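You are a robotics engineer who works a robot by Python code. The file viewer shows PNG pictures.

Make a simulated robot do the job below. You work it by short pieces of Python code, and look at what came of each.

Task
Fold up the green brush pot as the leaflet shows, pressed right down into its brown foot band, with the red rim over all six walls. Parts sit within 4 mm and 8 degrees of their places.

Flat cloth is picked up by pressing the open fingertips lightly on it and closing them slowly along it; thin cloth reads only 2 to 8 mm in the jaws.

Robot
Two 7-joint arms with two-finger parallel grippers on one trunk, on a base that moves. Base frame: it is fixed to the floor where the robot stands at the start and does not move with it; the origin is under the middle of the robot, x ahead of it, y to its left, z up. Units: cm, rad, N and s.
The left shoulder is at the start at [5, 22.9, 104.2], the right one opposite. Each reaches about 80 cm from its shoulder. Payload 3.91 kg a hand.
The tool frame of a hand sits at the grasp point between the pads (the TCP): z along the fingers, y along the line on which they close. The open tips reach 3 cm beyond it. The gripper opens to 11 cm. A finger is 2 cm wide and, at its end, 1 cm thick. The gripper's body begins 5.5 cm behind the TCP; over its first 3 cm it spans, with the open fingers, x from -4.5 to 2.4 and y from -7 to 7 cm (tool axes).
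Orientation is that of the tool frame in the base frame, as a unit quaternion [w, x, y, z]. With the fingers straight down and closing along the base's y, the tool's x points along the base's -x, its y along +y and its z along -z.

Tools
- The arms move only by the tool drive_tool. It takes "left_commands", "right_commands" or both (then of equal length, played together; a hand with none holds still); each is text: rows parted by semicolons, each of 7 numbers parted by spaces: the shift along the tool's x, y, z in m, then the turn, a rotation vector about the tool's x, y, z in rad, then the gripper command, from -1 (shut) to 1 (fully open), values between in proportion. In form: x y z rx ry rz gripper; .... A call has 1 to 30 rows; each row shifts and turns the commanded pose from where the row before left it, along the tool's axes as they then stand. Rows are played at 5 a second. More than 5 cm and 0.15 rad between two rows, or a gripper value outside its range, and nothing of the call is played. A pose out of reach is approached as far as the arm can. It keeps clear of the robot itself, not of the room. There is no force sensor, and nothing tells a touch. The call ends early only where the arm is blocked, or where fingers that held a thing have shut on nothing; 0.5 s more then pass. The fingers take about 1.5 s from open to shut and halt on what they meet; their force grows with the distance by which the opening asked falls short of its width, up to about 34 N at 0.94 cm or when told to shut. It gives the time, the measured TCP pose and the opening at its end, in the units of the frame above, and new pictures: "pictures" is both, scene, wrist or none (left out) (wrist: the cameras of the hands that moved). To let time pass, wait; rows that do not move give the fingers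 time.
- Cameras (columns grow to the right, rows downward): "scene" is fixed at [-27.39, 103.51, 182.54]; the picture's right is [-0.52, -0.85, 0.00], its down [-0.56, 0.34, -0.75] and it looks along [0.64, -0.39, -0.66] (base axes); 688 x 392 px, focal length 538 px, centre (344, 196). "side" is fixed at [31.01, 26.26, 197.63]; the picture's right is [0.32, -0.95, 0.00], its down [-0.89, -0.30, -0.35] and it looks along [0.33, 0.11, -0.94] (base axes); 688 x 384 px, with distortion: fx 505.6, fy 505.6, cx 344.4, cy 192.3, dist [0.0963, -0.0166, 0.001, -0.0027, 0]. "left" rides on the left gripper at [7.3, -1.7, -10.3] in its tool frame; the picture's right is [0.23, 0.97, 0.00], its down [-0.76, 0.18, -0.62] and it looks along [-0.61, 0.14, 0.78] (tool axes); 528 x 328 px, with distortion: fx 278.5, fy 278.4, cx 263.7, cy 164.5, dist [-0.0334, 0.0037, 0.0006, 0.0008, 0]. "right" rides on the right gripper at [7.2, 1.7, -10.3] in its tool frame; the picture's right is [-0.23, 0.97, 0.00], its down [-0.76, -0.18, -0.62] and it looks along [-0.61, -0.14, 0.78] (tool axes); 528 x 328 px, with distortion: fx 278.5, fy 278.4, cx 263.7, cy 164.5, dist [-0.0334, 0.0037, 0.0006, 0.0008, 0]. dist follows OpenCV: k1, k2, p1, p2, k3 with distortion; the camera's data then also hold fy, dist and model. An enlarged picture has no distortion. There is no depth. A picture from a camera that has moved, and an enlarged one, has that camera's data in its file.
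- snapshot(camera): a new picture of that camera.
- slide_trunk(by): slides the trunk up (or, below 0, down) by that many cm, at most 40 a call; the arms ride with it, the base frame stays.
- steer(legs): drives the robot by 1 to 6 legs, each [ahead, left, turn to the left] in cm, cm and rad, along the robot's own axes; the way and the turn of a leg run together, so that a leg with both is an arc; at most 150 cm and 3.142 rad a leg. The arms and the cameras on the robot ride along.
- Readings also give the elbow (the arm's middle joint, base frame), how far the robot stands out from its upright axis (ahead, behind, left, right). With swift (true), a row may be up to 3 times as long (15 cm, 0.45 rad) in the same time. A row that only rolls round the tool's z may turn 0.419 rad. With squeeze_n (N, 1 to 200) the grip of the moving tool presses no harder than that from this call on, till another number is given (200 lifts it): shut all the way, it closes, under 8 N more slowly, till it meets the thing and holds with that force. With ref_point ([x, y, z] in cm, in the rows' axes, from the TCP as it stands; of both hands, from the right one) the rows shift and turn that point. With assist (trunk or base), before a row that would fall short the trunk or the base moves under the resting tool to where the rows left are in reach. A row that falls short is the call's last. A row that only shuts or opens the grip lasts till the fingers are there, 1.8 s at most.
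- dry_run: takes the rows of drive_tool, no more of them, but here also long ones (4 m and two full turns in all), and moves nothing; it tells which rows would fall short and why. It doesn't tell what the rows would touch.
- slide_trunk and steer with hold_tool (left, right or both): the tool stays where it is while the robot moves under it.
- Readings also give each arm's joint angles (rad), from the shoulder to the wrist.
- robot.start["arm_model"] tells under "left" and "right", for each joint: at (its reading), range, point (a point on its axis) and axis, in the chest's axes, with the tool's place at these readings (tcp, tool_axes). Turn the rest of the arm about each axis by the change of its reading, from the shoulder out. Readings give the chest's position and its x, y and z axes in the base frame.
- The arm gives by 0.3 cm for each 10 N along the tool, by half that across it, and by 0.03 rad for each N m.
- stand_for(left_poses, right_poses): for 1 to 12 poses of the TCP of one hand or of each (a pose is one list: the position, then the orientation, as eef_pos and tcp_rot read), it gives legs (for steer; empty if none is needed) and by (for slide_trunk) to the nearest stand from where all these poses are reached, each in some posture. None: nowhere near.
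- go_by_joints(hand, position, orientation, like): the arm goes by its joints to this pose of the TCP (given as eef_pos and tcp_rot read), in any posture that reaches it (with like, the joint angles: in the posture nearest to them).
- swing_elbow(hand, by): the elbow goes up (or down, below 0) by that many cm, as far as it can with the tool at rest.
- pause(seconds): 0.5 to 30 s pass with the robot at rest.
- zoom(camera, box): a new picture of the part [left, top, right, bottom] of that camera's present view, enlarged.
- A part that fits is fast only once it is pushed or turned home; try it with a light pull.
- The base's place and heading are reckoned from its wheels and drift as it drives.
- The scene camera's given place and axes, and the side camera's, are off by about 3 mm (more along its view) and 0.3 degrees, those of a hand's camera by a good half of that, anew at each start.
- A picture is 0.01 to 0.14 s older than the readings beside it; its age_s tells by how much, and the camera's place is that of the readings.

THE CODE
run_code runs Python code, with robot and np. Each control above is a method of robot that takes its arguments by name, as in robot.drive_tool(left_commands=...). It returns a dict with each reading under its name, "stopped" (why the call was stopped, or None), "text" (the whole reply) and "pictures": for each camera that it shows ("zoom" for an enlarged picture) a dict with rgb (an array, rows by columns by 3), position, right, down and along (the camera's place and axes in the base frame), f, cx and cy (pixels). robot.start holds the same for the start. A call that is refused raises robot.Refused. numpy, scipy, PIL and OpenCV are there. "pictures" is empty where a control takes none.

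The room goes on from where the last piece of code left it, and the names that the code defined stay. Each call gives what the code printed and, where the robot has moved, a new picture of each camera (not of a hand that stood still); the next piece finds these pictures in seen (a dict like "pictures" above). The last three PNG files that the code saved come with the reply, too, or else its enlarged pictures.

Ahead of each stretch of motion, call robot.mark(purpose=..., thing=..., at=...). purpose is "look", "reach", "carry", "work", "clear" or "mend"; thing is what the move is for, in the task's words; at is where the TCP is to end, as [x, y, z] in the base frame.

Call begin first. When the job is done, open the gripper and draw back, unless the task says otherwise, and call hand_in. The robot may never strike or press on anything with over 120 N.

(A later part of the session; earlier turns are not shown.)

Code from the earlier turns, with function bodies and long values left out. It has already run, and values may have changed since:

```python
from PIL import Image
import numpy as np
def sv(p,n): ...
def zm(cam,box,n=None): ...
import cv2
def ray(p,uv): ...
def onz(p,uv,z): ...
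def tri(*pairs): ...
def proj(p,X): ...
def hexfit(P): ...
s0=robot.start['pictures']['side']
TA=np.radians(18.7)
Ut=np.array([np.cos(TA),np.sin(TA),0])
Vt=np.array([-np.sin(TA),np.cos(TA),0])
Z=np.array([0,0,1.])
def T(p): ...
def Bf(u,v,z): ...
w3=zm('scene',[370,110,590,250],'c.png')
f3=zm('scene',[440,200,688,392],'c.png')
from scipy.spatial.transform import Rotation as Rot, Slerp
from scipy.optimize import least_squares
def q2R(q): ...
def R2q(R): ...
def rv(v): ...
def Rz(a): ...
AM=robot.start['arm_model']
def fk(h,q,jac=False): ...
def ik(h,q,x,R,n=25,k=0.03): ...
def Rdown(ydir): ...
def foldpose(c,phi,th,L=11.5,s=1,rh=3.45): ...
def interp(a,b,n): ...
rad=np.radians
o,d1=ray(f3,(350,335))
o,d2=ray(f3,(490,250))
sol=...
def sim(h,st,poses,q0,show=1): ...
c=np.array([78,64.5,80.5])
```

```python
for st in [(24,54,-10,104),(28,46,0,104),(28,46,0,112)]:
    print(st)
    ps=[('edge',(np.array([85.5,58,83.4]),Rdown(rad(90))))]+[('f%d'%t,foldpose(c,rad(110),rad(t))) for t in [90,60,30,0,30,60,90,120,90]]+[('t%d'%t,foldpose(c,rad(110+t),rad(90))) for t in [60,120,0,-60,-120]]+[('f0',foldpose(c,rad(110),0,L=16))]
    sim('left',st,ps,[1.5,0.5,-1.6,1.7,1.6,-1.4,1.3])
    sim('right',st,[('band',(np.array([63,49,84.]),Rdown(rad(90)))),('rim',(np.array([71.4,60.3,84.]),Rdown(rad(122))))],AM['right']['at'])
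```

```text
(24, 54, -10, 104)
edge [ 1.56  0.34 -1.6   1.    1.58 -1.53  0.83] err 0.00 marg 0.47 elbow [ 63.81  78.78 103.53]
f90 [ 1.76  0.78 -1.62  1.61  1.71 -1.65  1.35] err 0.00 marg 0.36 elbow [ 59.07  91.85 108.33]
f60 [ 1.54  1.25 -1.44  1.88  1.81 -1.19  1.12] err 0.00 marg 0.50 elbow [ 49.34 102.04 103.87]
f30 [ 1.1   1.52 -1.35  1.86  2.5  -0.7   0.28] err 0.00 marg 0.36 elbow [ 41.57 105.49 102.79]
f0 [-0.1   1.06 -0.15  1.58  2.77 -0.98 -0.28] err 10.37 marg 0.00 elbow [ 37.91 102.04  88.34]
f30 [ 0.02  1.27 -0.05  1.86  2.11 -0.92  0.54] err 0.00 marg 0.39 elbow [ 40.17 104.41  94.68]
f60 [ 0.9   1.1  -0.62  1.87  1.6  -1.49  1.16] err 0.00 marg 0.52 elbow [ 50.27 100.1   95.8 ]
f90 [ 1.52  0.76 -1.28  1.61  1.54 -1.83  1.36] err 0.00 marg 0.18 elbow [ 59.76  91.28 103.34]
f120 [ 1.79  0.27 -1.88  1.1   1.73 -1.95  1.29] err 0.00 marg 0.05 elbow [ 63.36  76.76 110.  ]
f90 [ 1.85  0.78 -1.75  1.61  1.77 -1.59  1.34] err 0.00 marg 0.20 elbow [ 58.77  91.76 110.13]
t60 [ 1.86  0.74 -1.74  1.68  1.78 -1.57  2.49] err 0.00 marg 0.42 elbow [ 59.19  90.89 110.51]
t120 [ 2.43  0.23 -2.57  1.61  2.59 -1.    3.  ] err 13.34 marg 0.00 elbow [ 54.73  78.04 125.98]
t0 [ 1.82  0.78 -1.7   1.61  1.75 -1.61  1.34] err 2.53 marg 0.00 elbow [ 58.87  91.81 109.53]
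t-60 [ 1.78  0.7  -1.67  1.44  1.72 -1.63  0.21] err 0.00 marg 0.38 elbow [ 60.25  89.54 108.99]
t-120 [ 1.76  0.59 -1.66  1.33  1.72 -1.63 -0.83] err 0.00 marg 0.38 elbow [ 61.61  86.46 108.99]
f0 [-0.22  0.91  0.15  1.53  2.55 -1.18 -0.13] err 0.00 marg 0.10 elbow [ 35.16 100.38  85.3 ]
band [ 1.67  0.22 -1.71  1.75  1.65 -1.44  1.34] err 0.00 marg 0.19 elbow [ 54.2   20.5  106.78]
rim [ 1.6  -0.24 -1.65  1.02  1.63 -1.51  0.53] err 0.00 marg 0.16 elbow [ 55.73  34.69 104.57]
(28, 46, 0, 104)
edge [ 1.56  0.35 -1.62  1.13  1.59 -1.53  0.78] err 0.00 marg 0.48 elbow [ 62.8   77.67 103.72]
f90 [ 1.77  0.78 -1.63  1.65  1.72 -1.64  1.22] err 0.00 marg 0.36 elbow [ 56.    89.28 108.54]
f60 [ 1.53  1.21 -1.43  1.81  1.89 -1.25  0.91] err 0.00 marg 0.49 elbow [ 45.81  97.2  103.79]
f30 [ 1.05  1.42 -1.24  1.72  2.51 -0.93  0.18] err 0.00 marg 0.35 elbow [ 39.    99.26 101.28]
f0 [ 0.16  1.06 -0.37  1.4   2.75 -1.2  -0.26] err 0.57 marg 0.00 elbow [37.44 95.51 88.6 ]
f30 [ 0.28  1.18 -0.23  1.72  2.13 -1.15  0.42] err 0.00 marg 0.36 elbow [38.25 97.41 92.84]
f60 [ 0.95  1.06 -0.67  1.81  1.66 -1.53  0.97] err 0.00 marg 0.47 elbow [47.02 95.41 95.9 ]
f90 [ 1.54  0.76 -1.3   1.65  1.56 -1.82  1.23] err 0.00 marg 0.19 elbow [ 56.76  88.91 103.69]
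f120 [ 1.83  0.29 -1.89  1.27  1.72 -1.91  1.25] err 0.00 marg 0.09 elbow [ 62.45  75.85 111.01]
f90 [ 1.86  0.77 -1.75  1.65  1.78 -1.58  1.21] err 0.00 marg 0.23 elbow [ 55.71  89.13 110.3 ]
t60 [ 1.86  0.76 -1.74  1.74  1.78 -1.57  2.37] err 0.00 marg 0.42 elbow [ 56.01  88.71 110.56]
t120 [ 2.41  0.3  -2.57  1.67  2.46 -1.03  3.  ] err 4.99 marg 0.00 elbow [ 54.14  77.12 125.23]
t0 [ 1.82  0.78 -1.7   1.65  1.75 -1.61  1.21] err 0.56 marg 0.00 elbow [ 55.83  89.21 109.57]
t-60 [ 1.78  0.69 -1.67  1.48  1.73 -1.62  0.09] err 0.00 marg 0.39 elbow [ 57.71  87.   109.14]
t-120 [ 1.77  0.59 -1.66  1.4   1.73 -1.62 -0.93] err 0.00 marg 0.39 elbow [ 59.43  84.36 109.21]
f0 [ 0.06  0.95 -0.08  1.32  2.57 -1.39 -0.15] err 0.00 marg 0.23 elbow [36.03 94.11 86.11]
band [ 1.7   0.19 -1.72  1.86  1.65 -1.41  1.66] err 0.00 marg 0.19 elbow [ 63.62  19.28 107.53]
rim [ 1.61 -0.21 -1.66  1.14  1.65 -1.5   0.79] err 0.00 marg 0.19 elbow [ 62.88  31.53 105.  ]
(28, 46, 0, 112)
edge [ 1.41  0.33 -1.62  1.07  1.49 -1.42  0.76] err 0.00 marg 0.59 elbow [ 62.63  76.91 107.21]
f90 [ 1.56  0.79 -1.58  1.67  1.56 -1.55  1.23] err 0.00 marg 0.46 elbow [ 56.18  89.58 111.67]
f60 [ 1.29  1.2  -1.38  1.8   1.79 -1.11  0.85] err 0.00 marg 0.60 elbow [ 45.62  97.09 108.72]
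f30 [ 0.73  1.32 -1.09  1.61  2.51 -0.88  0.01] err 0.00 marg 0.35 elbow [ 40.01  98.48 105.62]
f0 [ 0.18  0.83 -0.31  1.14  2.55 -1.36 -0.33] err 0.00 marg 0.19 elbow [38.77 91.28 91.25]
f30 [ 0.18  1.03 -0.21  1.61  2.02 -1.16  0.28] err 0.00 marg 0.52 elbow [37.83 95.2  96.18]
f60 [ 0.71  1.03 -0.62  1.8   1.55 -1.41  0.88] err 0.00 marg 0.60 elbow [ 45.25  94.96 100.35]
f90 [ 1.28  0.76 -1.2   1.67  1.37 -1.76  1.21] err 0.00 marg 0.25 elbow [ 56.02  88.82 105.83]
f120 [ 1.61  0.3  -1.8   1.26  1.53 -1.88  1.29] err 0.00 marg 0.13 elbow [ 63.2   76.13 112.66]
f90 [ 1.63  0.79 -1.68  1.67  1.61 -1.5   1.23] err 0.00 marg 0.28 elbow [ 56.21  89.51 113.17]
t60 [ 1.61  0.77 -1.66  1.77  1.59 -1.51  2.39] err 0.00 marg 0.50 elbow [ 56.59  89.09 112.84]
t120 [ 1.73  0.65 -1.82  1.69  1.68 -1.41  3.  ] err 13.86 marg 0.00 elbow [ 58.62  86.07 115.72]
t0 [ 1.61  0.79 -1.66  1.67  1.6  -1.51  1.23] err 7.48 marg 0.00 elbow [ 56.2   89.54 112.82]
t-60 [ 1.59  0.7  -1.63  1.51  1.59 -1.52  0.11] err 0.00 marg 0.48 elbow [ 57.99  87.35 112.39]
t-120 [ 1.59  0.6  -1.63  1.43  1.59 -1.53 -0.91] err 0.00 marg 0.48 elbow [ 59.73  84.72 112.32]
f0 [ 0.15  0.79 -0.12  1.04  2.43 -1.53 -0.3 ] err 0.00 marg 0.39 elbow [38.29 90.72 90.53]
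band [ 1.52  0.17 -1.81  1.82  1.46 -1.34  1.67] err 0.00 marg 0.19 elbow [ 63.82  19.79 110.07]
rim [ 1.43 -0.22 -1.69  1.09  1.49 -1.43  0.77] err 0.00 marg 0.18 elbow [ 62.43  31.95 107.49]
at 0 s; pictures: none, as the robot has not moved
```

```python
last=robot.start; LOG=[]
def upd(r):
    global last
    last=r
    if r.get('stopped'): print('STOPPED:',r['stopped'])
    return r
def pose(h): return np.array(last[h+'_eef_pos'],float),q2R(last[h+'_tcp_rot'])
def G(o): return float(np.clip(o/5.5-1,-1,1))
def ang(A,B): return np.linalg.norm(Rot.from_matrix(A.T@B).as_rotvec())
def mkrows(cur,seq):
    rows=[]
    for x,R,g in seq:
        d=cur[1].T@(x-cur[0])/100;w=Rot.from_matrix(cur[1].T@R).as_rotvec()
        rows.append(' '.join('%.5f'%v for v in [*d,*w,g]));cur=(x,R)
    return rows
def resample(dense,vs=4.0,ws=0.14,ease=1.5):
    s=[0]
    for a,b in zip(dense[:-1],dense[1:]): s.append(s[-1]+max(np.linalg.norm(b[0]-a[0])/vs,ang(a[1],b[1])/ws,1e-6))
    s=np.array(s);n=1
    while True:
        k=np.arange(n);w=np.minimum(1,np.minimum(k+1,n-k)/(ease+1))
        if w.sum()>=s[-1]: break
        n+=1
    ss=np.minimum(np.cumsum(w)/w.sum()*s[-1],s[-1])
    sl=Slerp(s,Rot.from_matrix([d[1] for d in dense]));X=np.array([d[0] for d in dense]);g=np.array([d[2] for d in dense])
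    return [(np.array([np.interp(t,s,X[:,i]) for i in range(3)]),sl(t).as_matrix(),float(np.interp(t,s,g))) for t in ss]
def lerp(a,b,t):
    return (a[0]+(b[0]-a[0])*t,a[1]@rv(Rot.from_matrix(a[1].T@b[1]).as_rotvec()*t),a[2]+(b[2]-a[2])*t)
def rounded(keys,r=3.0):
    out=[keys[0]]
    for i in range(1,len(keys)):
        a,b=keys[i-1],keys[i]
        if i<len(keys)-1:
            c_=keys[i+1]
            p=lerp(b,a,min(.45,r/max(np.linalg.norm(b[0]-a[0]),1e-6)));q=lerp(b,c_,min(.45,r/max(np.linalg.norm(b[0]-c_[0]),1e-6)))
            s_=out[-1];out+=[lerp(s_,p,t) for t in np.linspace(0,1,11)[1:]]
            out+=[lerp(lerp(p,b,t),lerp(b,q,t),t) for t in np.linspace(0,1,11)[1:]]
        else:
            s_=out[-1];out+=[lerp(s_,b,t) for t in np.linspace(0,1,11)[1:]]
    return out
CMD={};GR={'left':1.0,'right':1.0}
def sync():
    for h in GR: CMD[h]=pose(h)
def here(h): return (CMD[h][0],CMD[h][1],GR[h])
def play(h,seq,quiet=False,**kw):
    for i in range(0,len(seq),30):
        part=seq[i:i+30]
        r=upd(robot.drive_tool(**{h+'_commands':'; '.join(mkrows(CMD[h],part))},**kw))
        CMD[h]=part[-1][:2];GR[h]=part[-1][2]
        x,R=pose(h)
        if not quiet: print(h,len(part),'rows t',r['clock'],'pos',x,'err',x-CMD[h][0],'aerr %.3f'%ang(R,CMD[h][1]),'open',r[h+'_opening'],'q',np.array(r[h+'_joint angles']),'elb',T(np.array(r[h+'_elbow'])))
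        if r.get('stopped') or np.linalg.norm(x-CMD[h][0])>2.0:
            print(r['text']);CMD[h]=(x,R);raise RuntimeError('stopped')
    return r
def go(h,keys,r=3.0,vs=4.0,ws=0.14,**kw):
    return play(h,resample(rounded([here(h)]+list(keys),r),vs,ws),**kw)
def grip(h,g,**kw): return play(h,[(CMD[h][0],CMD[h][1],g)],**kw)
def dry(h,seq):
    r=robot.dry_run(**{h+'_commands':'; '.join(mkrows(CMD[h],seq))});print(r['text']);return r
def legto(u,v,hd):
    x,y,h0=last['robot x, y, heading'];d=Bf(u,v,0)-np.array([x,y,0]);dt=TA+rad(hd)-h0
    l=Rz(-(h0+dt/2))@d/np.sinc(dt/2/np.pi);return [float(l[0]),float(l[1]),float(dt)]
def mark(p,t,at): robot.mark(purpose=p,thing=t,at=[float(v) for v in at])
mark('reach','brown foot band',[68.6,1.3,83.8])
upd(robot.slide_trunk(by=8))
r=upd(robot.steer(legs=[legto(17,-2,-10)]));print(r['text']);sync()
```

```text
clock: 3.3
left_eef_pos: [42.72, 54.42, 113.15]
left_tcp_rot: [-0.001, -0.078, 0.997, 0.0]
left_opening: 10.98
left_joint angles: [0.141, 1.957, 0.188, 1.759, 2.021, -1.806, 0.253]
left_elbow: [13.7, 55.43, 123.91]
right_eef_pos: [55.98, 17.66, 114.09]
right_tcp_rot: [0.0, -0.078, 0.997, -0.001]
right_opening: 11.01
right_joint angles: [1.81, -0.073, -1.161, 1.262, 1.695, -2.011, 1.414]
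right_elbow: [53.95, -9.4, 120.09]
trunk travel left (down, up): [-34.1, 16.2]
robot x, y, heading: [16.55, 3.15, 0.158]
stands out: [45.5, 29.5, 58.0, 29.5]
chest position: [16.68, 3.71, 112.11]
chest axes: [[0.9875, 0.1574, -0.0003], [-0.1574, 0.9875, 0.0], [0.0003, 0.0001, 1.0]]
at 3 s; pictures: scene, right, left, side
```

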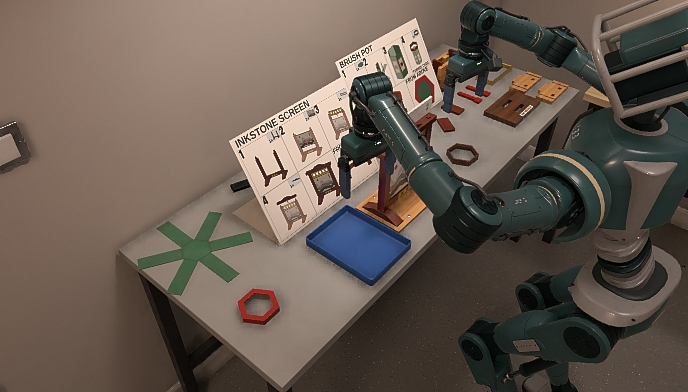

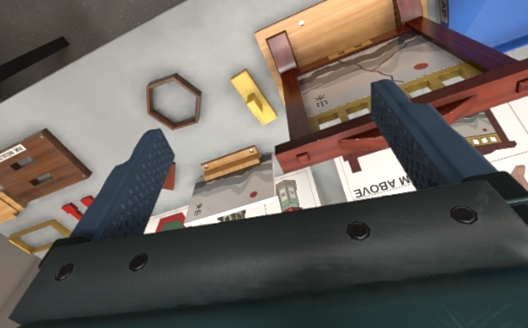

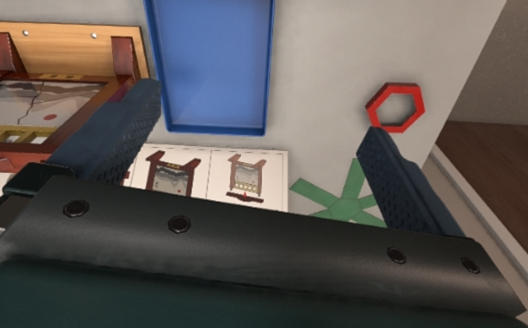

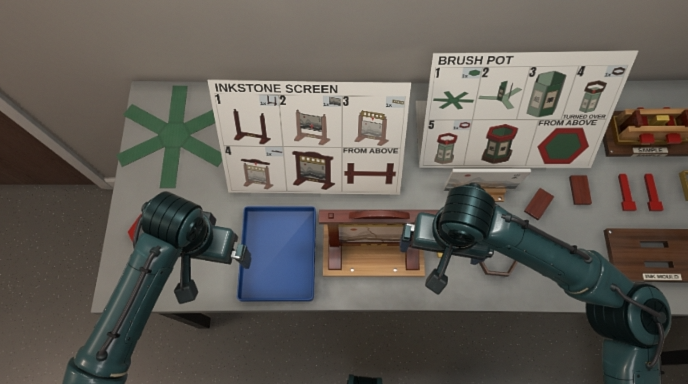

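```python
rb2=zm('right',[125,70,225,132]); lr2=zm('left',[345,75,445,137]); lg2=zm('left',[280,150,400,225]); sb2=zm('scene',[430,134,502,176])
bandxy=np.array([68.7,1.3,0])
Rb=Rdown(rad(73.4))
mark('reach','brown foot band',[68.7,1.3,83.8])
go('right',[(bandxy+[-1,1,110],Rb,1),(bandxy+[0,0,91],Rb,1)],r=7)
def around(cam,X,w):
    p=robot.snapshot(camera=cam)['pictures'][cam];H,W=p['rgb'].shape[:2]
    u,v=proj(p,X)[0];h=w*H/W
    l=min(max(u-w/2,0),W-w);t=min(max(v-h/2,0),H-h)
    return zm(cam,[int(l),int(t),int(l+w),int(t+h)])
rb3=around('right',bandxy+[0,0,81.5],240);sv(rb3,'a.png');sv(rb2,'b.png');sv(sb2,'c.png')
```

```text
right 11 rows t 5.8 pos [68.79  1.29 91.08] err [ 0.09 -0.01  0.08] aerr 0.005 open 11.01 q [ 1.6   0.46 -1.67  1.48  1.6  -1.48  1.46] elb [ 44.26 -42.08 112.7 ]
at 6 s; pictures: scene, right, side, a.png, b.png, c.png
```

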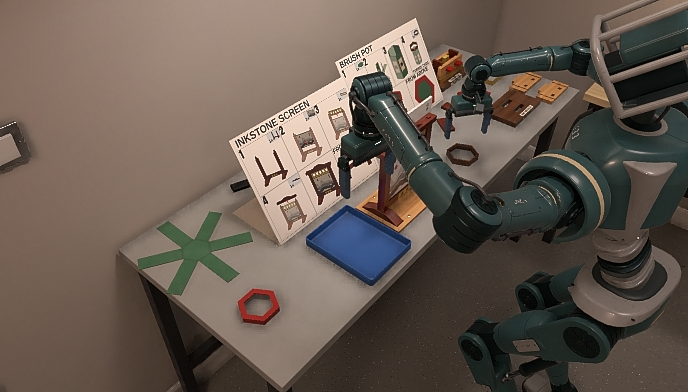

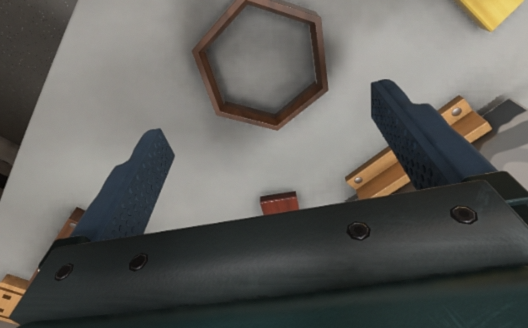

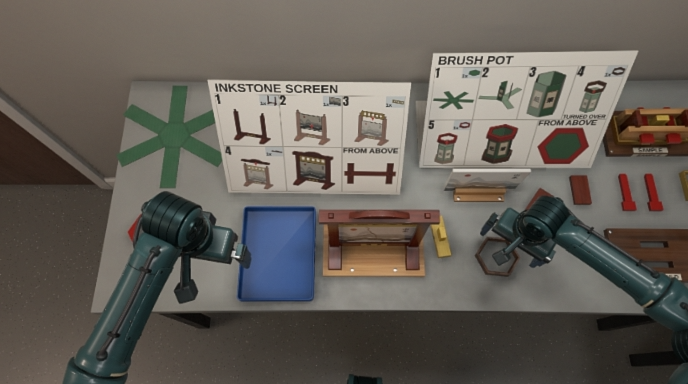

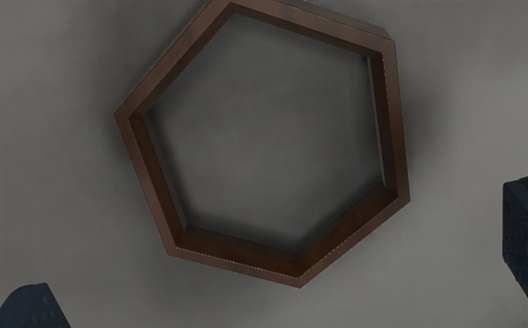

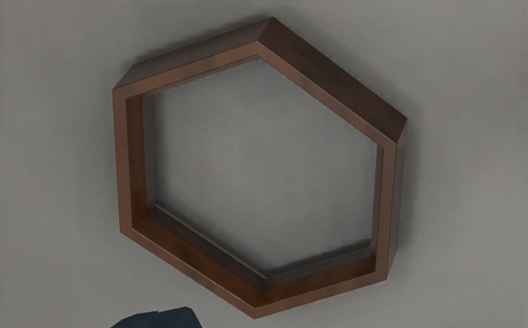

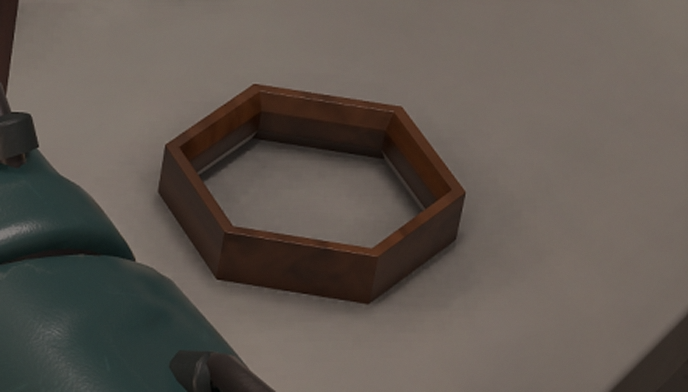

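```python
A3=[(113,116),(166,254),(301,288),(410,200),(395,41)]
A2=[(112,90),(121,233),(253,319),(386,279),(396,145)]
P=[tri((rb3,a),(rb2,b)) for a,b in zip(A3,A2)]
for p in P: print(p)
def hexv(c,R,a0): return np.array([[c[0]+R*np.cos(a0+k*np.pi/3),c[1]+R*np.sin(a0+k*np.pi/3),c[2]] for k in range(6)])
def fithex(obs,c0,R0,a0,fixR=False,fixz=False):
    def res(v):
        H=hexv([v[0],v[1],c0[2] if fixz else v[2]],R0 if fixR else v[3],v[4]);out=[]
        for p,pts in obs:
            Q=proj(p,H)
            for a in pts:
                d=Q-np.array(a);out+=list(d[np.argmin((d**2).sum(1))])
        return np.array(out)
    s=least_squares(res,[*c0,R0,a0]);v=s.x
    print('c',v[:3],'T',T(v[:3]),'R %.3f AF %.3f'%(v[3],v[3]*3**.5),'vertex %.2f'%np.degrees(v[4]),'rms %.2f'%np.sqrt(np.mean(s.fun**2)));return v
v=fithex([(rb3,A3),(rb2,A2+[(257,40)])],[68.7,1.3,82.3],4.96,rad(-16.6))
fithex([(rb3,A3)],v[:3],4.97,v[4],fixR=True)
fithex([(rb2,A2+[(257,40)])],v[:3],4.97,v[4],fixR=True)
fithex([(rb2,[(135,64),(272,16),(407,119),(398,250)])],v[:3]-[0,0,2],v[3],v[4],fixR=True)
fithex([(rb3,[(128,118),(175,246),(300,277),(399,195),(384,53),(234,3)])],v[:3],4.47,v[4],fixz=True)
def overlay(p,segs,n,col=(255,255,0)):
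    im=np.ascontiguousarray(p['rgb'].astype(np.uint8)).copy();im=cv2.resize(im,None,fx=2,fy=2,interpolation=cv2.INTER_CUBIC)
    for s in segs:
        Q=(proj(p,s)+.5)*2-.5
        cv2.polylines(im,[np.round(Q*16).astype(np.int32)],True,col,1,cv2.LINE_AA,4)
    Image.fromarray(im).save(n)
im=np.clip((rb3['rgb']/255.)**0.6*300,0,255).astype(np.uint8);Image.fromarray(cv2.resize(im,None,fx=2,fy=2,interpolation=cv2.INTER_CUBIC)).save('a.png')
```

```text
(array([64.77, -1.85, 82.51]), np.float64(0.11195195954322978))
(array([68.82, -2.53, 83.92]), np.float64(0.06770619662723722))
(array([71.99,  0.79, 84.2 ]), np.float64(0.016853422510322003))
(array([71.49,  5.05, 83.01]), np.float64(0.023293983099696467))
(array([66.99,  6.36, 82.85]), np.float64(0.0256070431843859))
c [68.13  1.66 82.85] T [ 65.06 -20.28  82.85] R 4.831 AF 8.368 vertex -15.92 rms 2.10
c [68.4   1.58 82.05] T [ 65.3  -20.43  82.05] R 4.970 AF 8.608 vertex -15.89 rms 0.98
c [68.47  1.31 82.11] T [ 65.28 -20.71  82.11] R 4.970 AF 8.608 vertex -16.12 rms 0.65
c [67.95  1.77 81.28] T [ 64.93 -20.11  81.28] R 4.831 AF 8.368 vertex -16.00 rms 0.88
c [ 68.16   1.78 190.22] T [ 65.13 -20.17 190.22] R 4.319 AF 7.481 vertex -16.13 rms 1.37
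at 6 s; pictures: a.png
```

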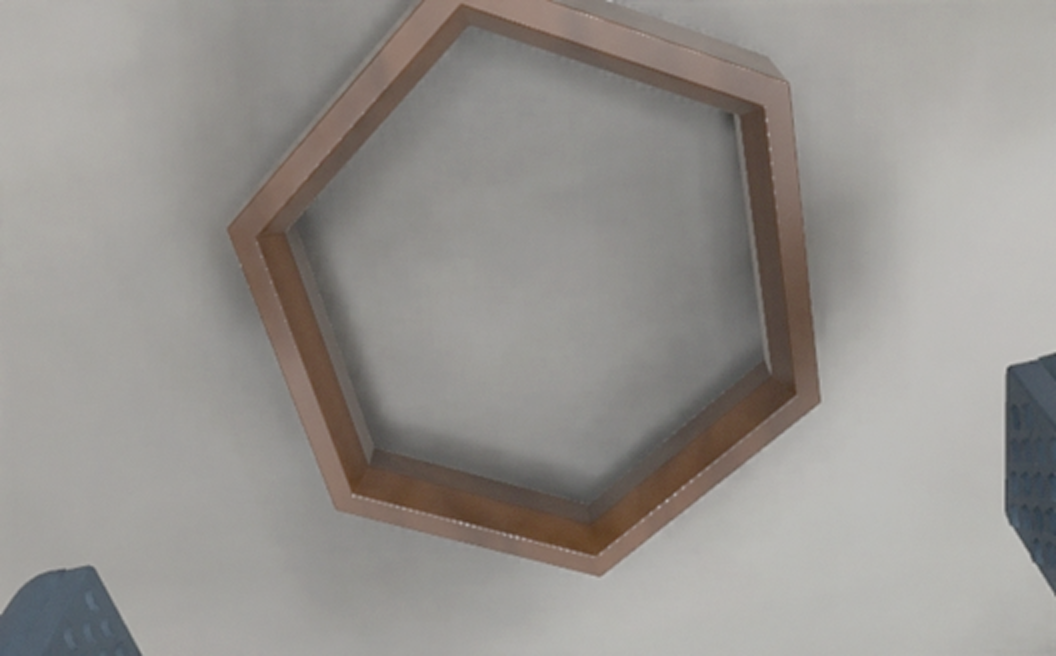

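```python
Rb=Rdown(rad(74.1))
mark('reach','brown foot band',[68.35,1.55,83.7])
go('right',[(np.array([68.35,1.55,83.7]),Rb,1)],vs=2.5)
grip('right',-1,squeeze_n=15)
rb4=robot.snapshot(camera='right')['pictures']['right'];rb4z=zm('right',[124,0,404,174],'a.png');pb4=pose('right')
```

```text
right 5 rows t 7.3 pos [68.35  1.61 83.69] err [ 0.    0.06 -0.01] aerr 0.001 open 11.01 q [ 1.48  0.44 -1.74  1.45  1.51 -1.36  1.46] elb [ 44.57 -41.08 109.18]
right 1 rows t 9.0 pos [68.36  1.6  83.67] err [ 0.01  0.05 -0.03] aerr 0.002 open 8.56 q [ 1.48  0.44 -1.74  1.45  1.51 -1.36  1.46] elb [ 44.57 -41.08 109.18]
at 9 s; pictures: scene, right, side, a.png
```

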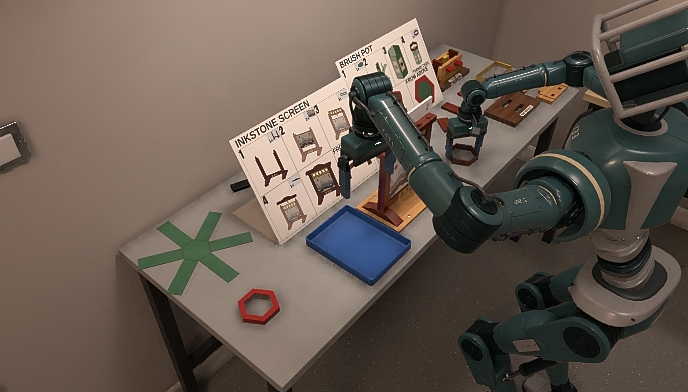

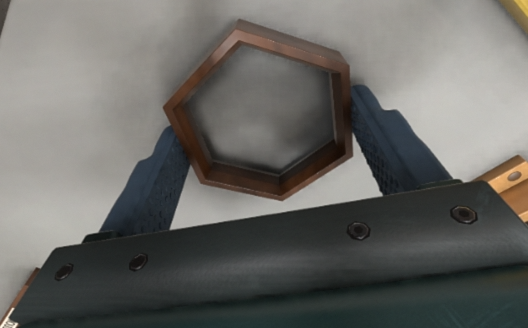

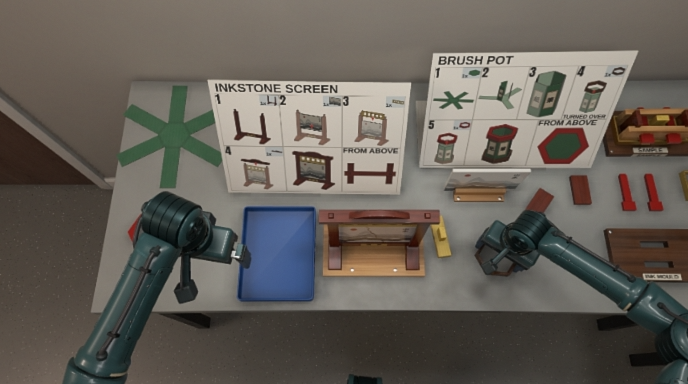

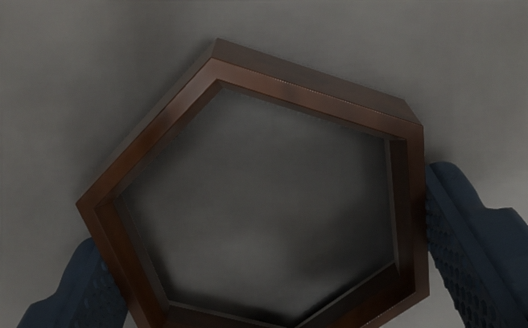

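```python
v1=fithex([(rb4z,[(76,204),(212,57),(423,127),(428,295)]),(rb4,[(201,184),(282,201)])],[68.4,1.6,82.1],4.965,rad(-15.9),fixR=True)
v2=fithex([(rb4z,[(218,38),(403,99)])],[68.4,1.6,80.1],4.965,rad(-15.9),fixR=True)
H=hexv(v1[:3],4.965,v1[4])
for uv in [(218,38),(403,99)]:
    o,d=ray(rb4z,uv);best=min(((np.linalg.norm(np.cross(np.array([h[0],h[1],z])-o,d)),z) for h in H for z in np.arange(79,81.5,.01)));print(best)
mark('carry','brown foot band',Bf(63,49,83.7))
go('right',[(np.array([68.35,1.55,92]),Rb,-1),(Bf(49,-18,97),Rdown(TA+rad(90)),-1)],r=4)
r=upd(robot.steer(legs=[legto(24,55,-10)]));print(r['text']);sync()
```

```text
c [68.3   1.62 82.08] T [ 65.21 -20.36  82.08] R 4.952 AF 8.577 vertex -16.20 rms 0.52
c [68.31  1.63 79.98] T [ 65.23 -20.36  79.98] R 4.965 AF 8.600 vertex -15.90 rms 0.00
(np.float64(0.0046226058397903285), np.float64(80.09000000000056))
(np.float64(0.001642818696223833), np.float64(79.96000000000049))
right 8 rows t 11.1 pos [51.9  -1.38 97.02] err [-0.28 -0.04  0.02] aerr 0.007 open 8.56 q [ 1.71  0.67 -1.58  2.19  1.7  -1.57  1.35] elb [ 39.82 -46.77 116.02]
clock: 16.6
left_eef_pos: [33.17, 108.96, 113.15]
left_tcp_rot: [0.0, -0.066, 0.998, 0.0]
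left_opening: 10.98
left_joint angles: [0.141, 1.957, 0.188, 1.759, 2.021, -1.806, 0.253]
left_elbow: [4.18, 110.33, 124.28]
right_eef_pos: [41.13, 52.94, 96.98]
right_tcp_rot: [0.001, -0.15, 0.989, -0.001]
right_opening: 8.56
right_joint angles: [1.71, 0.667, -1.581, 2.183, 1.7, -1.569, 1.347]
right_elbow: [41.39, 22.65, 115.78]
trunk travel left (down, up): [-34.1, 16.2]
robot x, y, heading: [5.83, 58.88, 0.13]
stands out: [38.7, 29.5, 58.1, 46.2]
chest position: [5.93, 58.92, 112.1]
chest axes: [[0.9912, 0.1326, -0.0002], [-0.1326, 0.9912, 0.0], [0.0002, 0.0001, 1.0]]
at 17 s; pictures: scene, right, left, side
```

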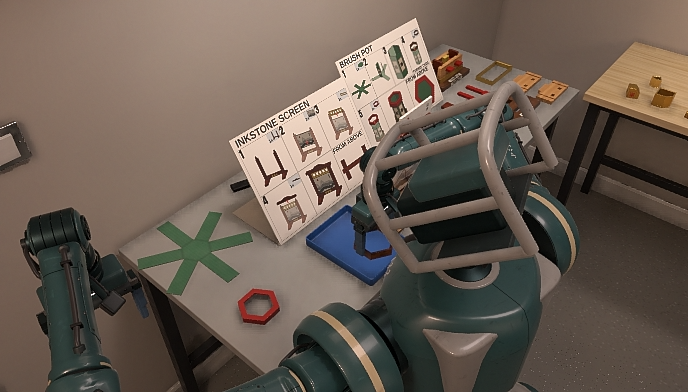

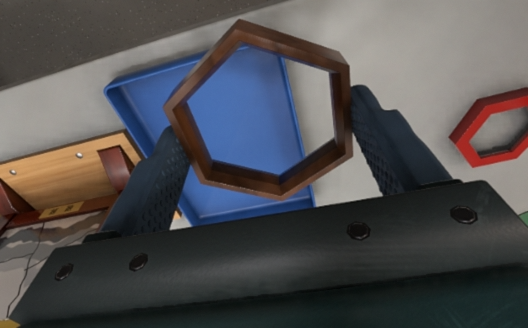

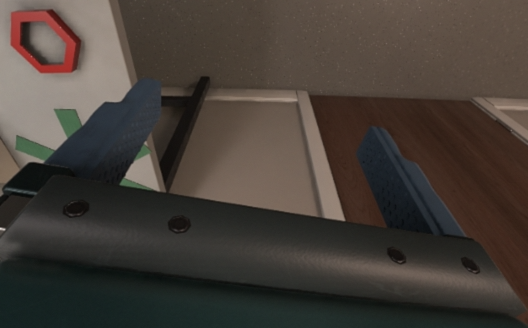

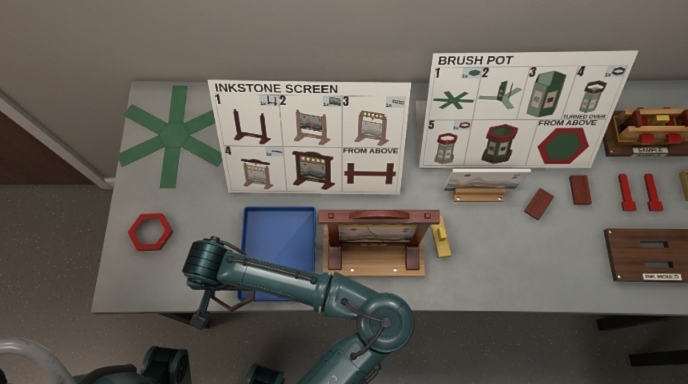

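```python
lr3=zm('left',[0,0,130,81],'a.png');lg3=zm('left',[0,95,165,198],'b.png');rr1=zm('right',[398,85,528,170],'c.png')
r5=robot.snapshot(camera='right')['pictures']['right']
```

```text
at 17 s; pictures: a.png, b.png, c.png
```

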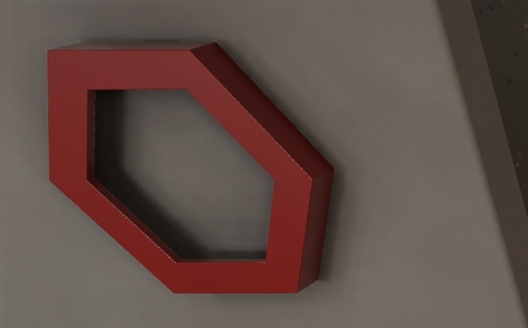

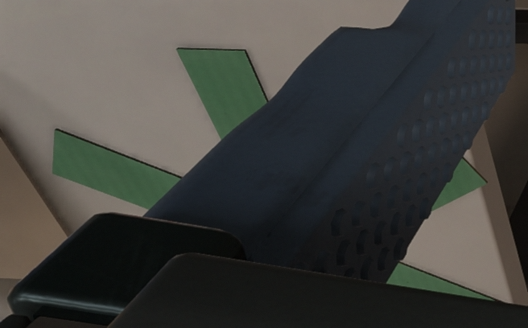

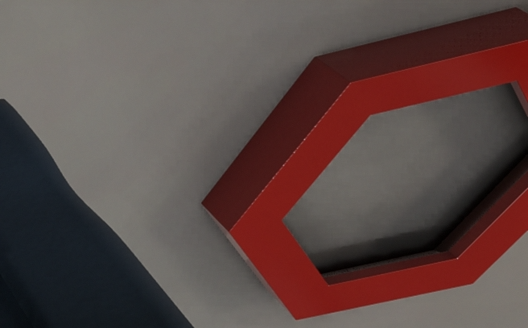

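```python
L3=[(48,50),(196,50),(313,177),(297,292),(174,293),(50,179)]
R1=[(351,83),(231,231),(296,320),(473,284)]
c0r=[48.4,80,81.6]
fithex([(lr3,L3)],c0r,4.965,rad(-9.5),fixR=True)
fithex([(lr3,L3)],c0r,4.965,rad(-9.5),fixR=True,fixz=True)
fithex([(rr1,R1)],c0r,4.965,rad(-9.5),fixR=True)
fithex([(rr1,R1)],c0r,4.965,rad(-9.5),fixR=True,fixz=True)
vr=fithex([(lr3,L3),(rr1,R1)],c0r,4.965,rad(-9.5))
for uv in [(177,48),(246,50),(55,129),(52,174),(487,182)]: print('card',T(onz(lg3,uv,80.15)))
for uv in [(436,0),(523,327)]: print('edge',T(onz(lr3,uv,80)))
print('edge',T(onz(lg3,(510,280),80)))
for uv in [(10,92),(330,3)]: print('front',T(onz(r5,uv,80)))
for uv in [(288,62),(315,205)]: print('tray',T(onz(r5,uv,82.5)))
```

```text
c [47.66 80.05 81.61] T [70.81 60.55 81.61] R 4.965 AF 8.600 vertex -9.54 rms 1.74
c [ 47.66  80.04 -42.58] T [ 70.81  60.53 -42.58] R 4.965 AF 8.600 vertex -9.54 rms 1.74
c [47.84 79.9  81.6 ] T [70.93 60.34 81.6 ] R 4.965 AF 8.600 vertex -9.11 rms 0.53
c [47.84 79.9  81.6 ] T [70.93 60.34 81.6 ] R 4.965 AF 8.600 vertex -9.11 rms 0.53
c [47.8  79.95 81.51] T [70.91 60.41 81.51] R 4.993 AF 8.648 vertex -9.21 rms 2.25
card [82.2  56.44 80.15]
card [82.18 60.27 80.15]
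card [87.9  46.72 80.15]
card [91.29 44.76 80.15]
card [90.94 71.86 80.15]
edge [64.84 71.18 80.  ]
edge [76.82 71.05 80.  ]
edge [99.45 71.57 80.  ]
front [53.37  9.8  80.  ]
front [53.86 43.34 80.  ]
tray [57.09 38.81 82.5 ]
tray [75.91 38.56 82.5 ]
at 17 s; pictures: none, as the robot has not moved
```

```python
R90=Rdown(TA+rad(90));BAND=Bf(63,49,80)
mark('carry','brown foot band',Bf(63,49,83.7))
go('right',[(Bf(63,49,90),R90,-1),(Bf(63,49,83.7),R90,-1)],r=3,vs=2.5)
mark('clear','brown foot band',Bf(63,49,88))
grip('right',1)
rb5=robot.snapshot(camera='right')['pictures']['right'];rb5z=zm('right',[100,0,430,205],'a.png')
Rr=Rdown(rad(140.8));RIM=np.array([47.82,79.92,0])
mark('reach','red rim',RIM+[0,0,83.4])
go('right',[(Bf(63,49,88),R90,1),(RIM+[0,0,88.5],Rr,1)],r=1.2,vs=3)
rr2=robot.snapshot(camera='right')['pictures']['right'];rr2z=zm('right',[124,0,404,174],'b.png')
```

```text
STOPPED: stopped in row 9 (right hand): the held thing left the tool; the commanded pose is now the measured one
right 11 rows t 18.6 pos [43.71 66.75 87.75] err [-0.25  0.14  4.05] aerr 0.005 open 6.8 q [ 1.54  0.2  -1.7   1.74  1.51 -1.44  1.36] elb [ 54.48  20.64 110.71]
clock: 18.6
left_eef_pos: [33.15, 108.96, 113.18]
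left_tcp_rot: [0.0, -0.066, 0.998, 0.0]
left_opening: 10.98
left_joint angles: [0.14, 1.958, 0.19, 1.759, 2.023, -1.808, 0.251]
left_elbow: [4.18, 110.33, 124.28]
right_eef_pos: [43.71, 66.75, 87.75]
right_tcp_rot: [0.002, -0.161, 0.987, 0.001]
right_opening: 6.8
right_joint angles: [1.538, 0.195, -1.703, 1.737, 1.511, -1.436, 1.356]
right_elbow: [44.99, 37.02, 110.71]
right joints allow a turn about the tool's z of: [1.571, -4.363]
trunk travel left (down, up): [-34.1, 16.2]
robot x, y, heading: [5.83, 58.89, 0.13]
stands out: [43.2, 29.5, 58.0, 32.0]
chest position: [5.83, 58.9, 112.08]
chest axes: [[0.9912, 0.1325, 0.0001], [-0.1325, 0.9912, 0.0001], [-0.0001, -0.0001, 1.0]]
stopped in row 9 (right hand): the held thing left the tool; the commanded pose is now the measured one
Traceback (most recent call last):
  File "code20", line 4, in <module>
    go('right',[(Bf(63,49,90),R90,-1),(Bf(63,49,83.7),R90,-1)],r=3,vs=2.5)
    ~~^^^^^^^^^^^^^^^^^^^^^^^^^^^^^^^^^^^^^^^^^^^^^^^^^^^^^^^^^^^^^^^^^^^^
  File "code13", line 57, in go
    return play(h,resample(rounded([here(h)]+list(keys),r),vs,ws),**kw)
  File "code13", line 54, in play
    print(r['text']);CMD[h]=(x,R);raise RuntimeError('stopped')
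                                  ^^^^^^^^^^^^^^^^^^^^^^^^^^^^^
RuntimeError: stopped
at 19 s; pictures: scene, right, side
```

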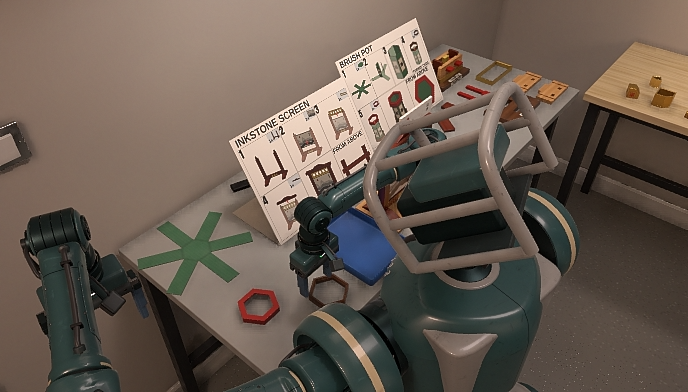

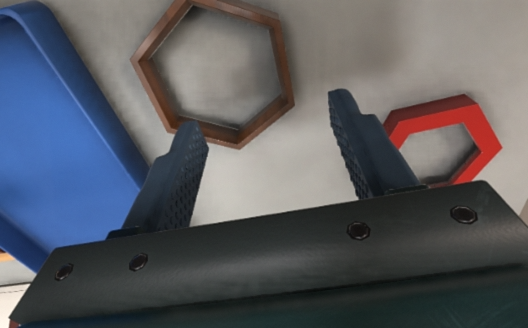

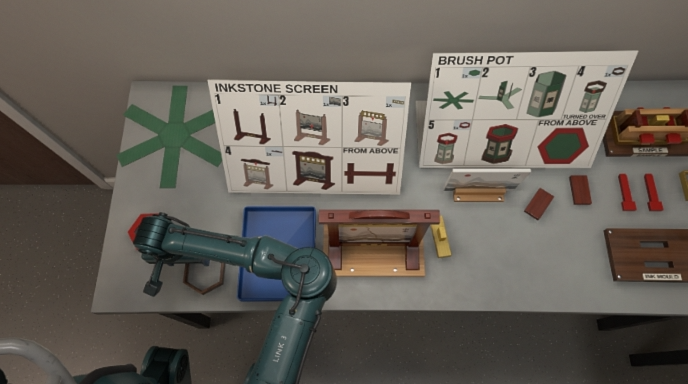

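```python
print(GR)
rb5=robot.snapshot(camera='right')['pictures']['right'];rb5z=zm('right',[85,0,345,162])
def bright(p,n,g=0.6,k=2):
    im=np.clip((p['rgb']/255.)**g*290,0,255).astype(np.uint8);Image.fromarray(cv2.resize(im,None,fx=k,fy=k,interpolation=cv2.INTER_CUBIC)).save(n)
bright(rb5z,'a.png',k=1)
sb5=zm('scene',[285,262,370,312],'b.png');pb5=zm('side',[160,250,250,300],'c.png')
```

```text
{'left': 1.0, 'right': -1.0}
at 21 s; pictures: a.png, b.png, c.png
```

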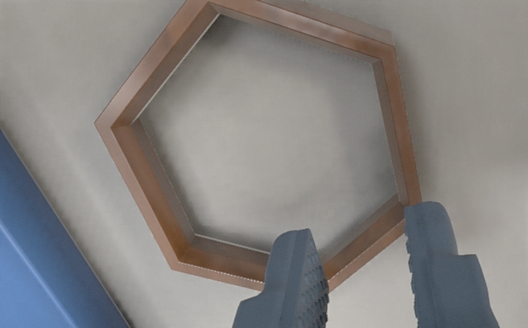

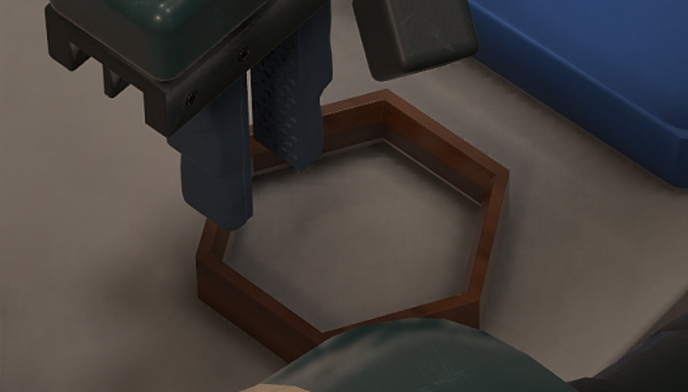

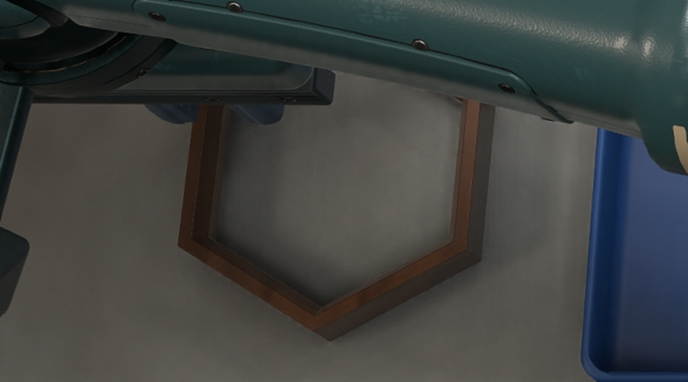

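```python
vb=fithex([(rb5z,[(94,124),(171,268),(395,47),(329,291)])],Bf(63,47,82.05),4.965,TA,fixR=True)
print(T(onz(rb5,(147,165),82.5)),T(onz(rb5,(22,0),80)))
```

```text
c [42.98 63.88 81.9 ] T [61.19 46.73 81.9 ] R 4.965 AF 8.600 vertex 19.59 rms 5.79
[65.65 40.01 82.5 ] [54.55 36.95 80.  ]
at 21 s; pictures: none, as the robot has not moved
```

```python
upd(robot.snapshot(camera='right')) if 'right_eef_pos' in robot.snapshot(camera='right') else None
sync();GR['right']=0.0
Rr=Rdown(rad(140.8));RIM=np.array([47.82,79.92,0])
mark('reach','red rim',RIM+[0,0,83.4])
go('right',[(lerp(here('right'),(RIM+[0,0,88],Rr,1),.3)[:2]+(1,)),(RIM+[0,0,88],Rr,1)],r=1,vs=3)
rr2=robot.snapshot(camera='right')['pictures']['right'];rr2z=zm('right',[124,0,404,174],'b.png')
```

```text
right 7 rows t 23.6 pos [47.79 79.95 87.92] err [-0.03  0.03 -0.08] aerr 0.008 open 11.01 q [ 1.5  -0.27 -1.65  1.02  1.54 -1.48  0.53] elb [ 55.61  34.89 109.71]
at 24 s; pictures: scene, right, side, b.png
```

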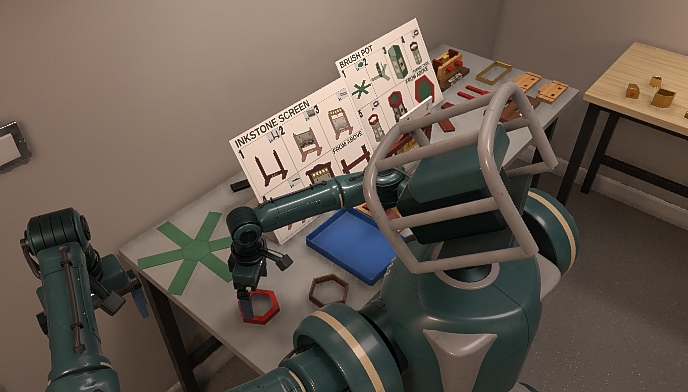

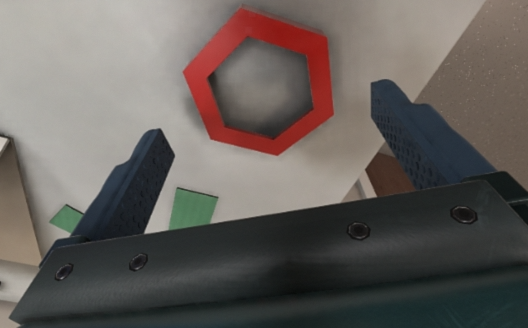

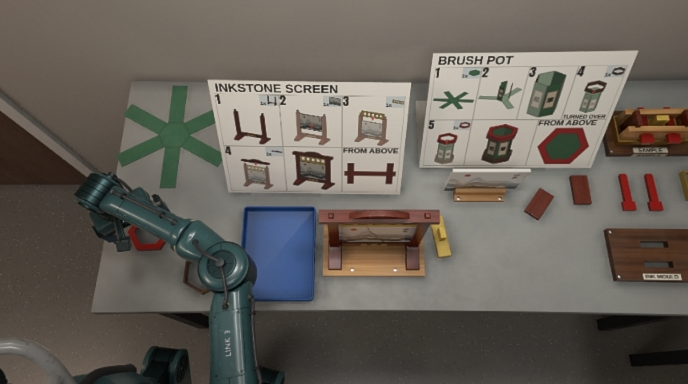

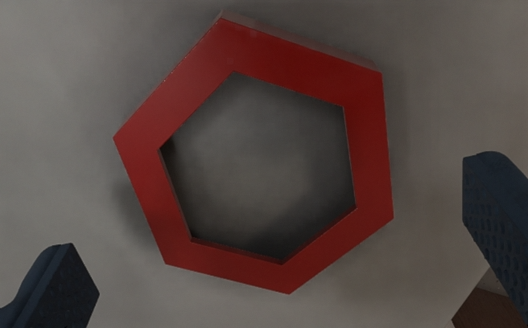

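```python
vr=fithex([(rr2z,[(113,137),(221,16),(382,72),(394,218),(290,294),(166,264)])],c0r,4.965,rad(-9.2),fixR=True)
rg1=zm('right',[150,170,250,232],'c.png')
for uv in [(176,187),(218,197)]: print('card',T(onz(rr2,uv,80.15)))
for uv in [(484,0),(340,200)]: print('edge',T(onz(rr2,uv,80)))
assert np.linalg.norm(vr[:2]-RIM[:2])<0.6
RIM=np.array([vr[0],vr[1],0]);Rr=Rdown(vr[4]+rad(150))
mark('reach','red rim',RIM+[0,0,83.3])
go('right',[(RIM+[0,0,83.3],Rr,1)],vs=2)
grip('right',-1,squeeze_n=30)
rr3=robot.snapshot(camera='right')['pictures']['right'];pr3=pose('right')
zt=Bf(.33,.33,-.88);zt/=np.linalg.norm(zt);ax=np.cross(-Z,zt);Rwait=rv(ax/np.linalg.norm(ax)*np.arcsin(np.linalg.norm(ax)))@Rdown(TA+rad(115))
sim('right',(24.4,53.9,-11.2,112),[('wait',(np.array([60,30,89.]),Rz(-TA)@Rwait))],last['right_joint angles'])
mark('carry','red rim',Bf(60,30,89))
go('right',[(RIM+[0,0,90],Rr,-1),(Bf(60,30,89.5),Rwait,-1)],r=3,vs=3.5)
```

```text
c [47.72 79.84 81.79] T [70.8  60.32 81.79] R 4.965 AF 8.600 vertex -8.91 rms 0.39
card [82.31 56.22 80.15]
card [82.28 60.03 80.15]
edge [61.73 70.77 80.  ]
edge [79.07 70.84 80.  ]
right 4 rows t 24.7 pos [47.81 79.87 83.36] err [0.09 0.03 0.06] aerr 0.004 open 11.01 q [ 1.43 -0.28 -1.72  0.98  1.52 -1.4   0.52] elb [ 55.02  35.38 107.11]
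right 1 rows t 25.9 pos [47.78 79.85 83.35] err [0.06 0.01 0.05] aerr 0.004 open 8.55 q [ 1.42 -0.28 -1.72  0.98  1.52 -1.4   0.52] elb [ 55.36  35.1  107.13]
wait [ 1.3   1.12 -1.5   2.24  1.3  -1.02  0.51] err 0.00 marg 0.28 elbow [ 34.07   1.06 108.1 ]
right 13 rows t 29.1 pos [47.07 47.87 89.49] err [-0.14  0.22 -0.01] aerr 0.004 open 8.55 q [ 1.45  1.12 -1.66  2.25  1.32 -0.97  0.53] elb [ 34.46   0.96 110.14]
at 29 s; pictures: scene, right, side, c.png
```

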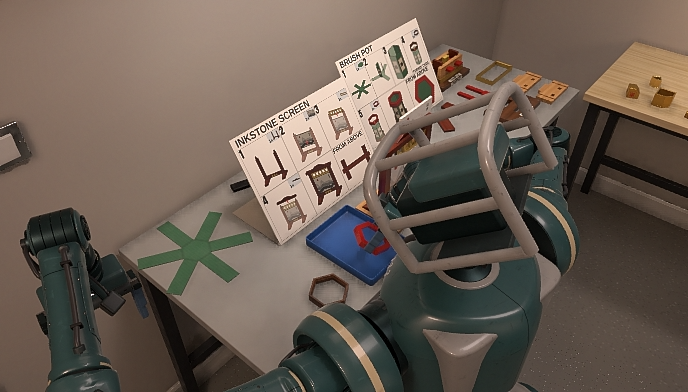

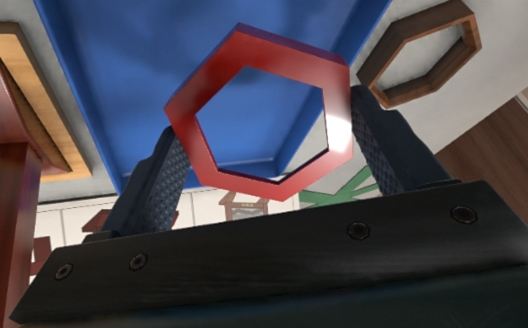

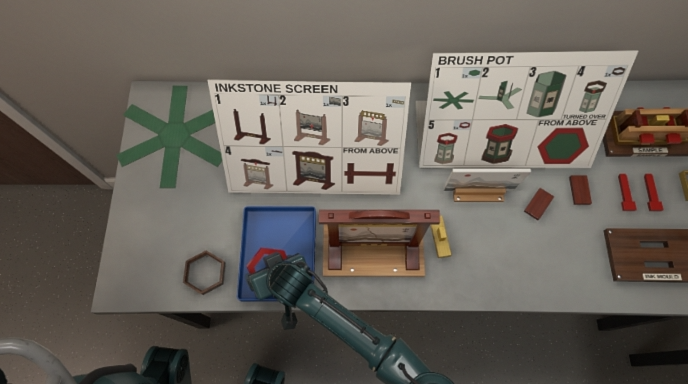

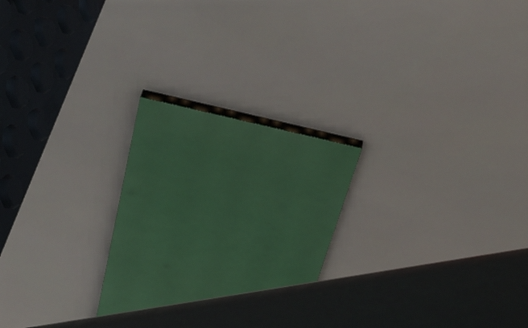

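```python
print(T(onz(rg1,(142,89),80)),T(onz(rg1,(363,141),80)))
for t in [.15,.2,.25]: print(t,T(onz(rg1,(141,97),80+t)),T(onz(rg1,(362,148),80+t)))
CMD['left']=pose('left')
seq=resample(rounded([here('left'),(Bf(83,61,96),R90,G(7)),(Bf(85,58.2,88),R90,G(6))],5))
dry('left',seq);
```

```text
[82.43 56.25 80.  ] [82.39 60.09 80.  ]
0.15 [82.47 56.27 80.15] [82.42 60.1  80.15]
0.2 [82.41 56.28 80.2 ] [82.36 60.09 80.2 ]
0.25 [82.36 56.28 80.25] [82.31 60.08 80.25]
left hand would fall short: row 11, 12, 13, 14 (row 11: joint 1, 2 at its end (1 is at the shoulder); short by 3.7 cm and 0.017 rad; another posture of the arm reaches the last pose; with assist the robot looks for a place from which the rows are in reach)
at 29 s; pictures: scene, side
```

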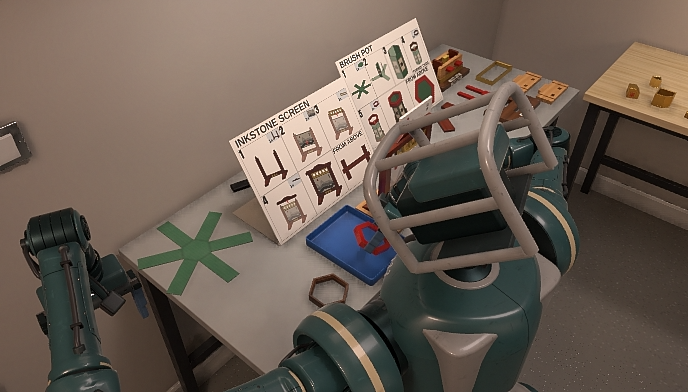

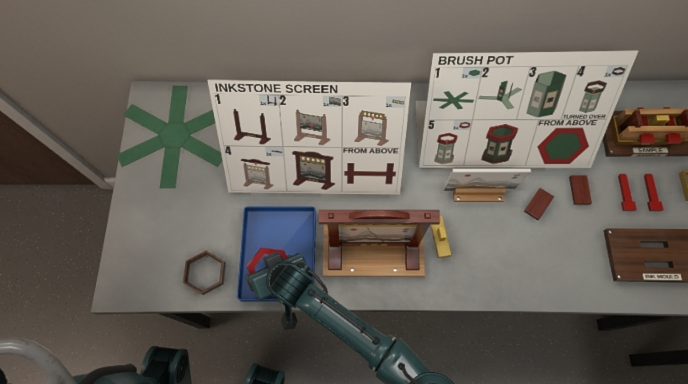

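```python
ch=np.array(last['chest position']);Rc=np.array(last['chest axes']).T
tgt=Bf(82,63,98)
qg,e,_,_=ik('left',[1.5,0.5,-1.6,1.3,1.6,-1.4,0.9],Rc.T@(tgt-ch),Rc.T@R90,n=40);print(qg,e)
q0=np.array(last['left_joint angles'])
path=np.array([T(Rc@fk('left',q0+(qg-q0)*t)[0]+ch) for t in np.linspace(0,1,9)]);print(path)
assert path[:,0].max()<95 and path[:,1].min()>58 and path[:,2].min()>92
mark('reach','green brush pot',Bf(85,58.2,83))
r=upd(robot.go_by_joints(hand='left',position=[float(a) for a in tgt],orientation=[float(a) for a in R2q(R90)],like=[float(a) for a in qg]));print(r['text'])
CMD['left']=pose('left')
lg4=robot.snapshot(camera='left')['pictures']['left'];lg4z=around('left',Bf(90,58,80),260);sv(lg4z,'a.png')
go('left',[(Bf(85,58.2,86),R90,G(6))],vs=3)
lg5=robot.snapshot(camera='left')['pictures']['left'];lg5z=zm('left',[124,30,404,204],'b.png')
```

```text
[ 1.71  0.6  -1.64  1.35  1.68 -1.61  0.94] 2.7062074812907928e-14
[[ 66.38  92.56 113.19]
 [ 67.2   94.85 108.63]
 [ 68.95  94.2  103.63]
 [ 71.46  90.81  99.26]
 [ 74.22  85.38  96.23]
 [ 76.71  78.91  94.77]
 [ 78.69  72.46  94.72]
 [ 80.31  66.96  95.8 ]
 [ 82.    63.    98.  ]]
clock: 32.5
left_eef_pos: [57.44, 85.92, 98.07]
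left_tcp_rot: [0.0, -0.16, 0.987, 0.002]
left_opening: 10.98
left_joint angles: [1.689, 0.606, -1.592, 1.353, 1.656, -1.639, 0.939]
left_elbow: [31.84, 101.57, 114.8]
right_eef_pos: [47.07, 47.86, 89.53]
right_tcp_rot: [0.179, -0.362, 0.9, 0.162]
right_opening: 8.55
right_joint angles: [1.457, 1.126, -1.649, 2.248, 1.333, -0.981, 0.531]
right_elbow: [32.79, 11.74, 109.77]
trunk travel left (down, up): [-34.1, 16.2]
robot x, y, heading: [5.83, 58.9, 0.13]
stands out: [59.5, 29.5, 45.2, 56.0]
chest position: [5.87, 58.85, 111.73]
chest axes: [[0.9912, 0.1326, 0.0], [-0.1326, 0.9912, 0.0], [0.0, 0.0, 1.0]]
left 7 rows t 34.3 pos [61.75 82.3  85.77] err [-0.1  -0.08 -0.23] aerr 0.006 open 6.04 q [ 1.49  0.39 -1.66  1.07  1.56 -1.43  0.88] elb [ 64.32  79.76 109.27]
at 34 s; pictures: scene, left, side, a.png, b.png
```

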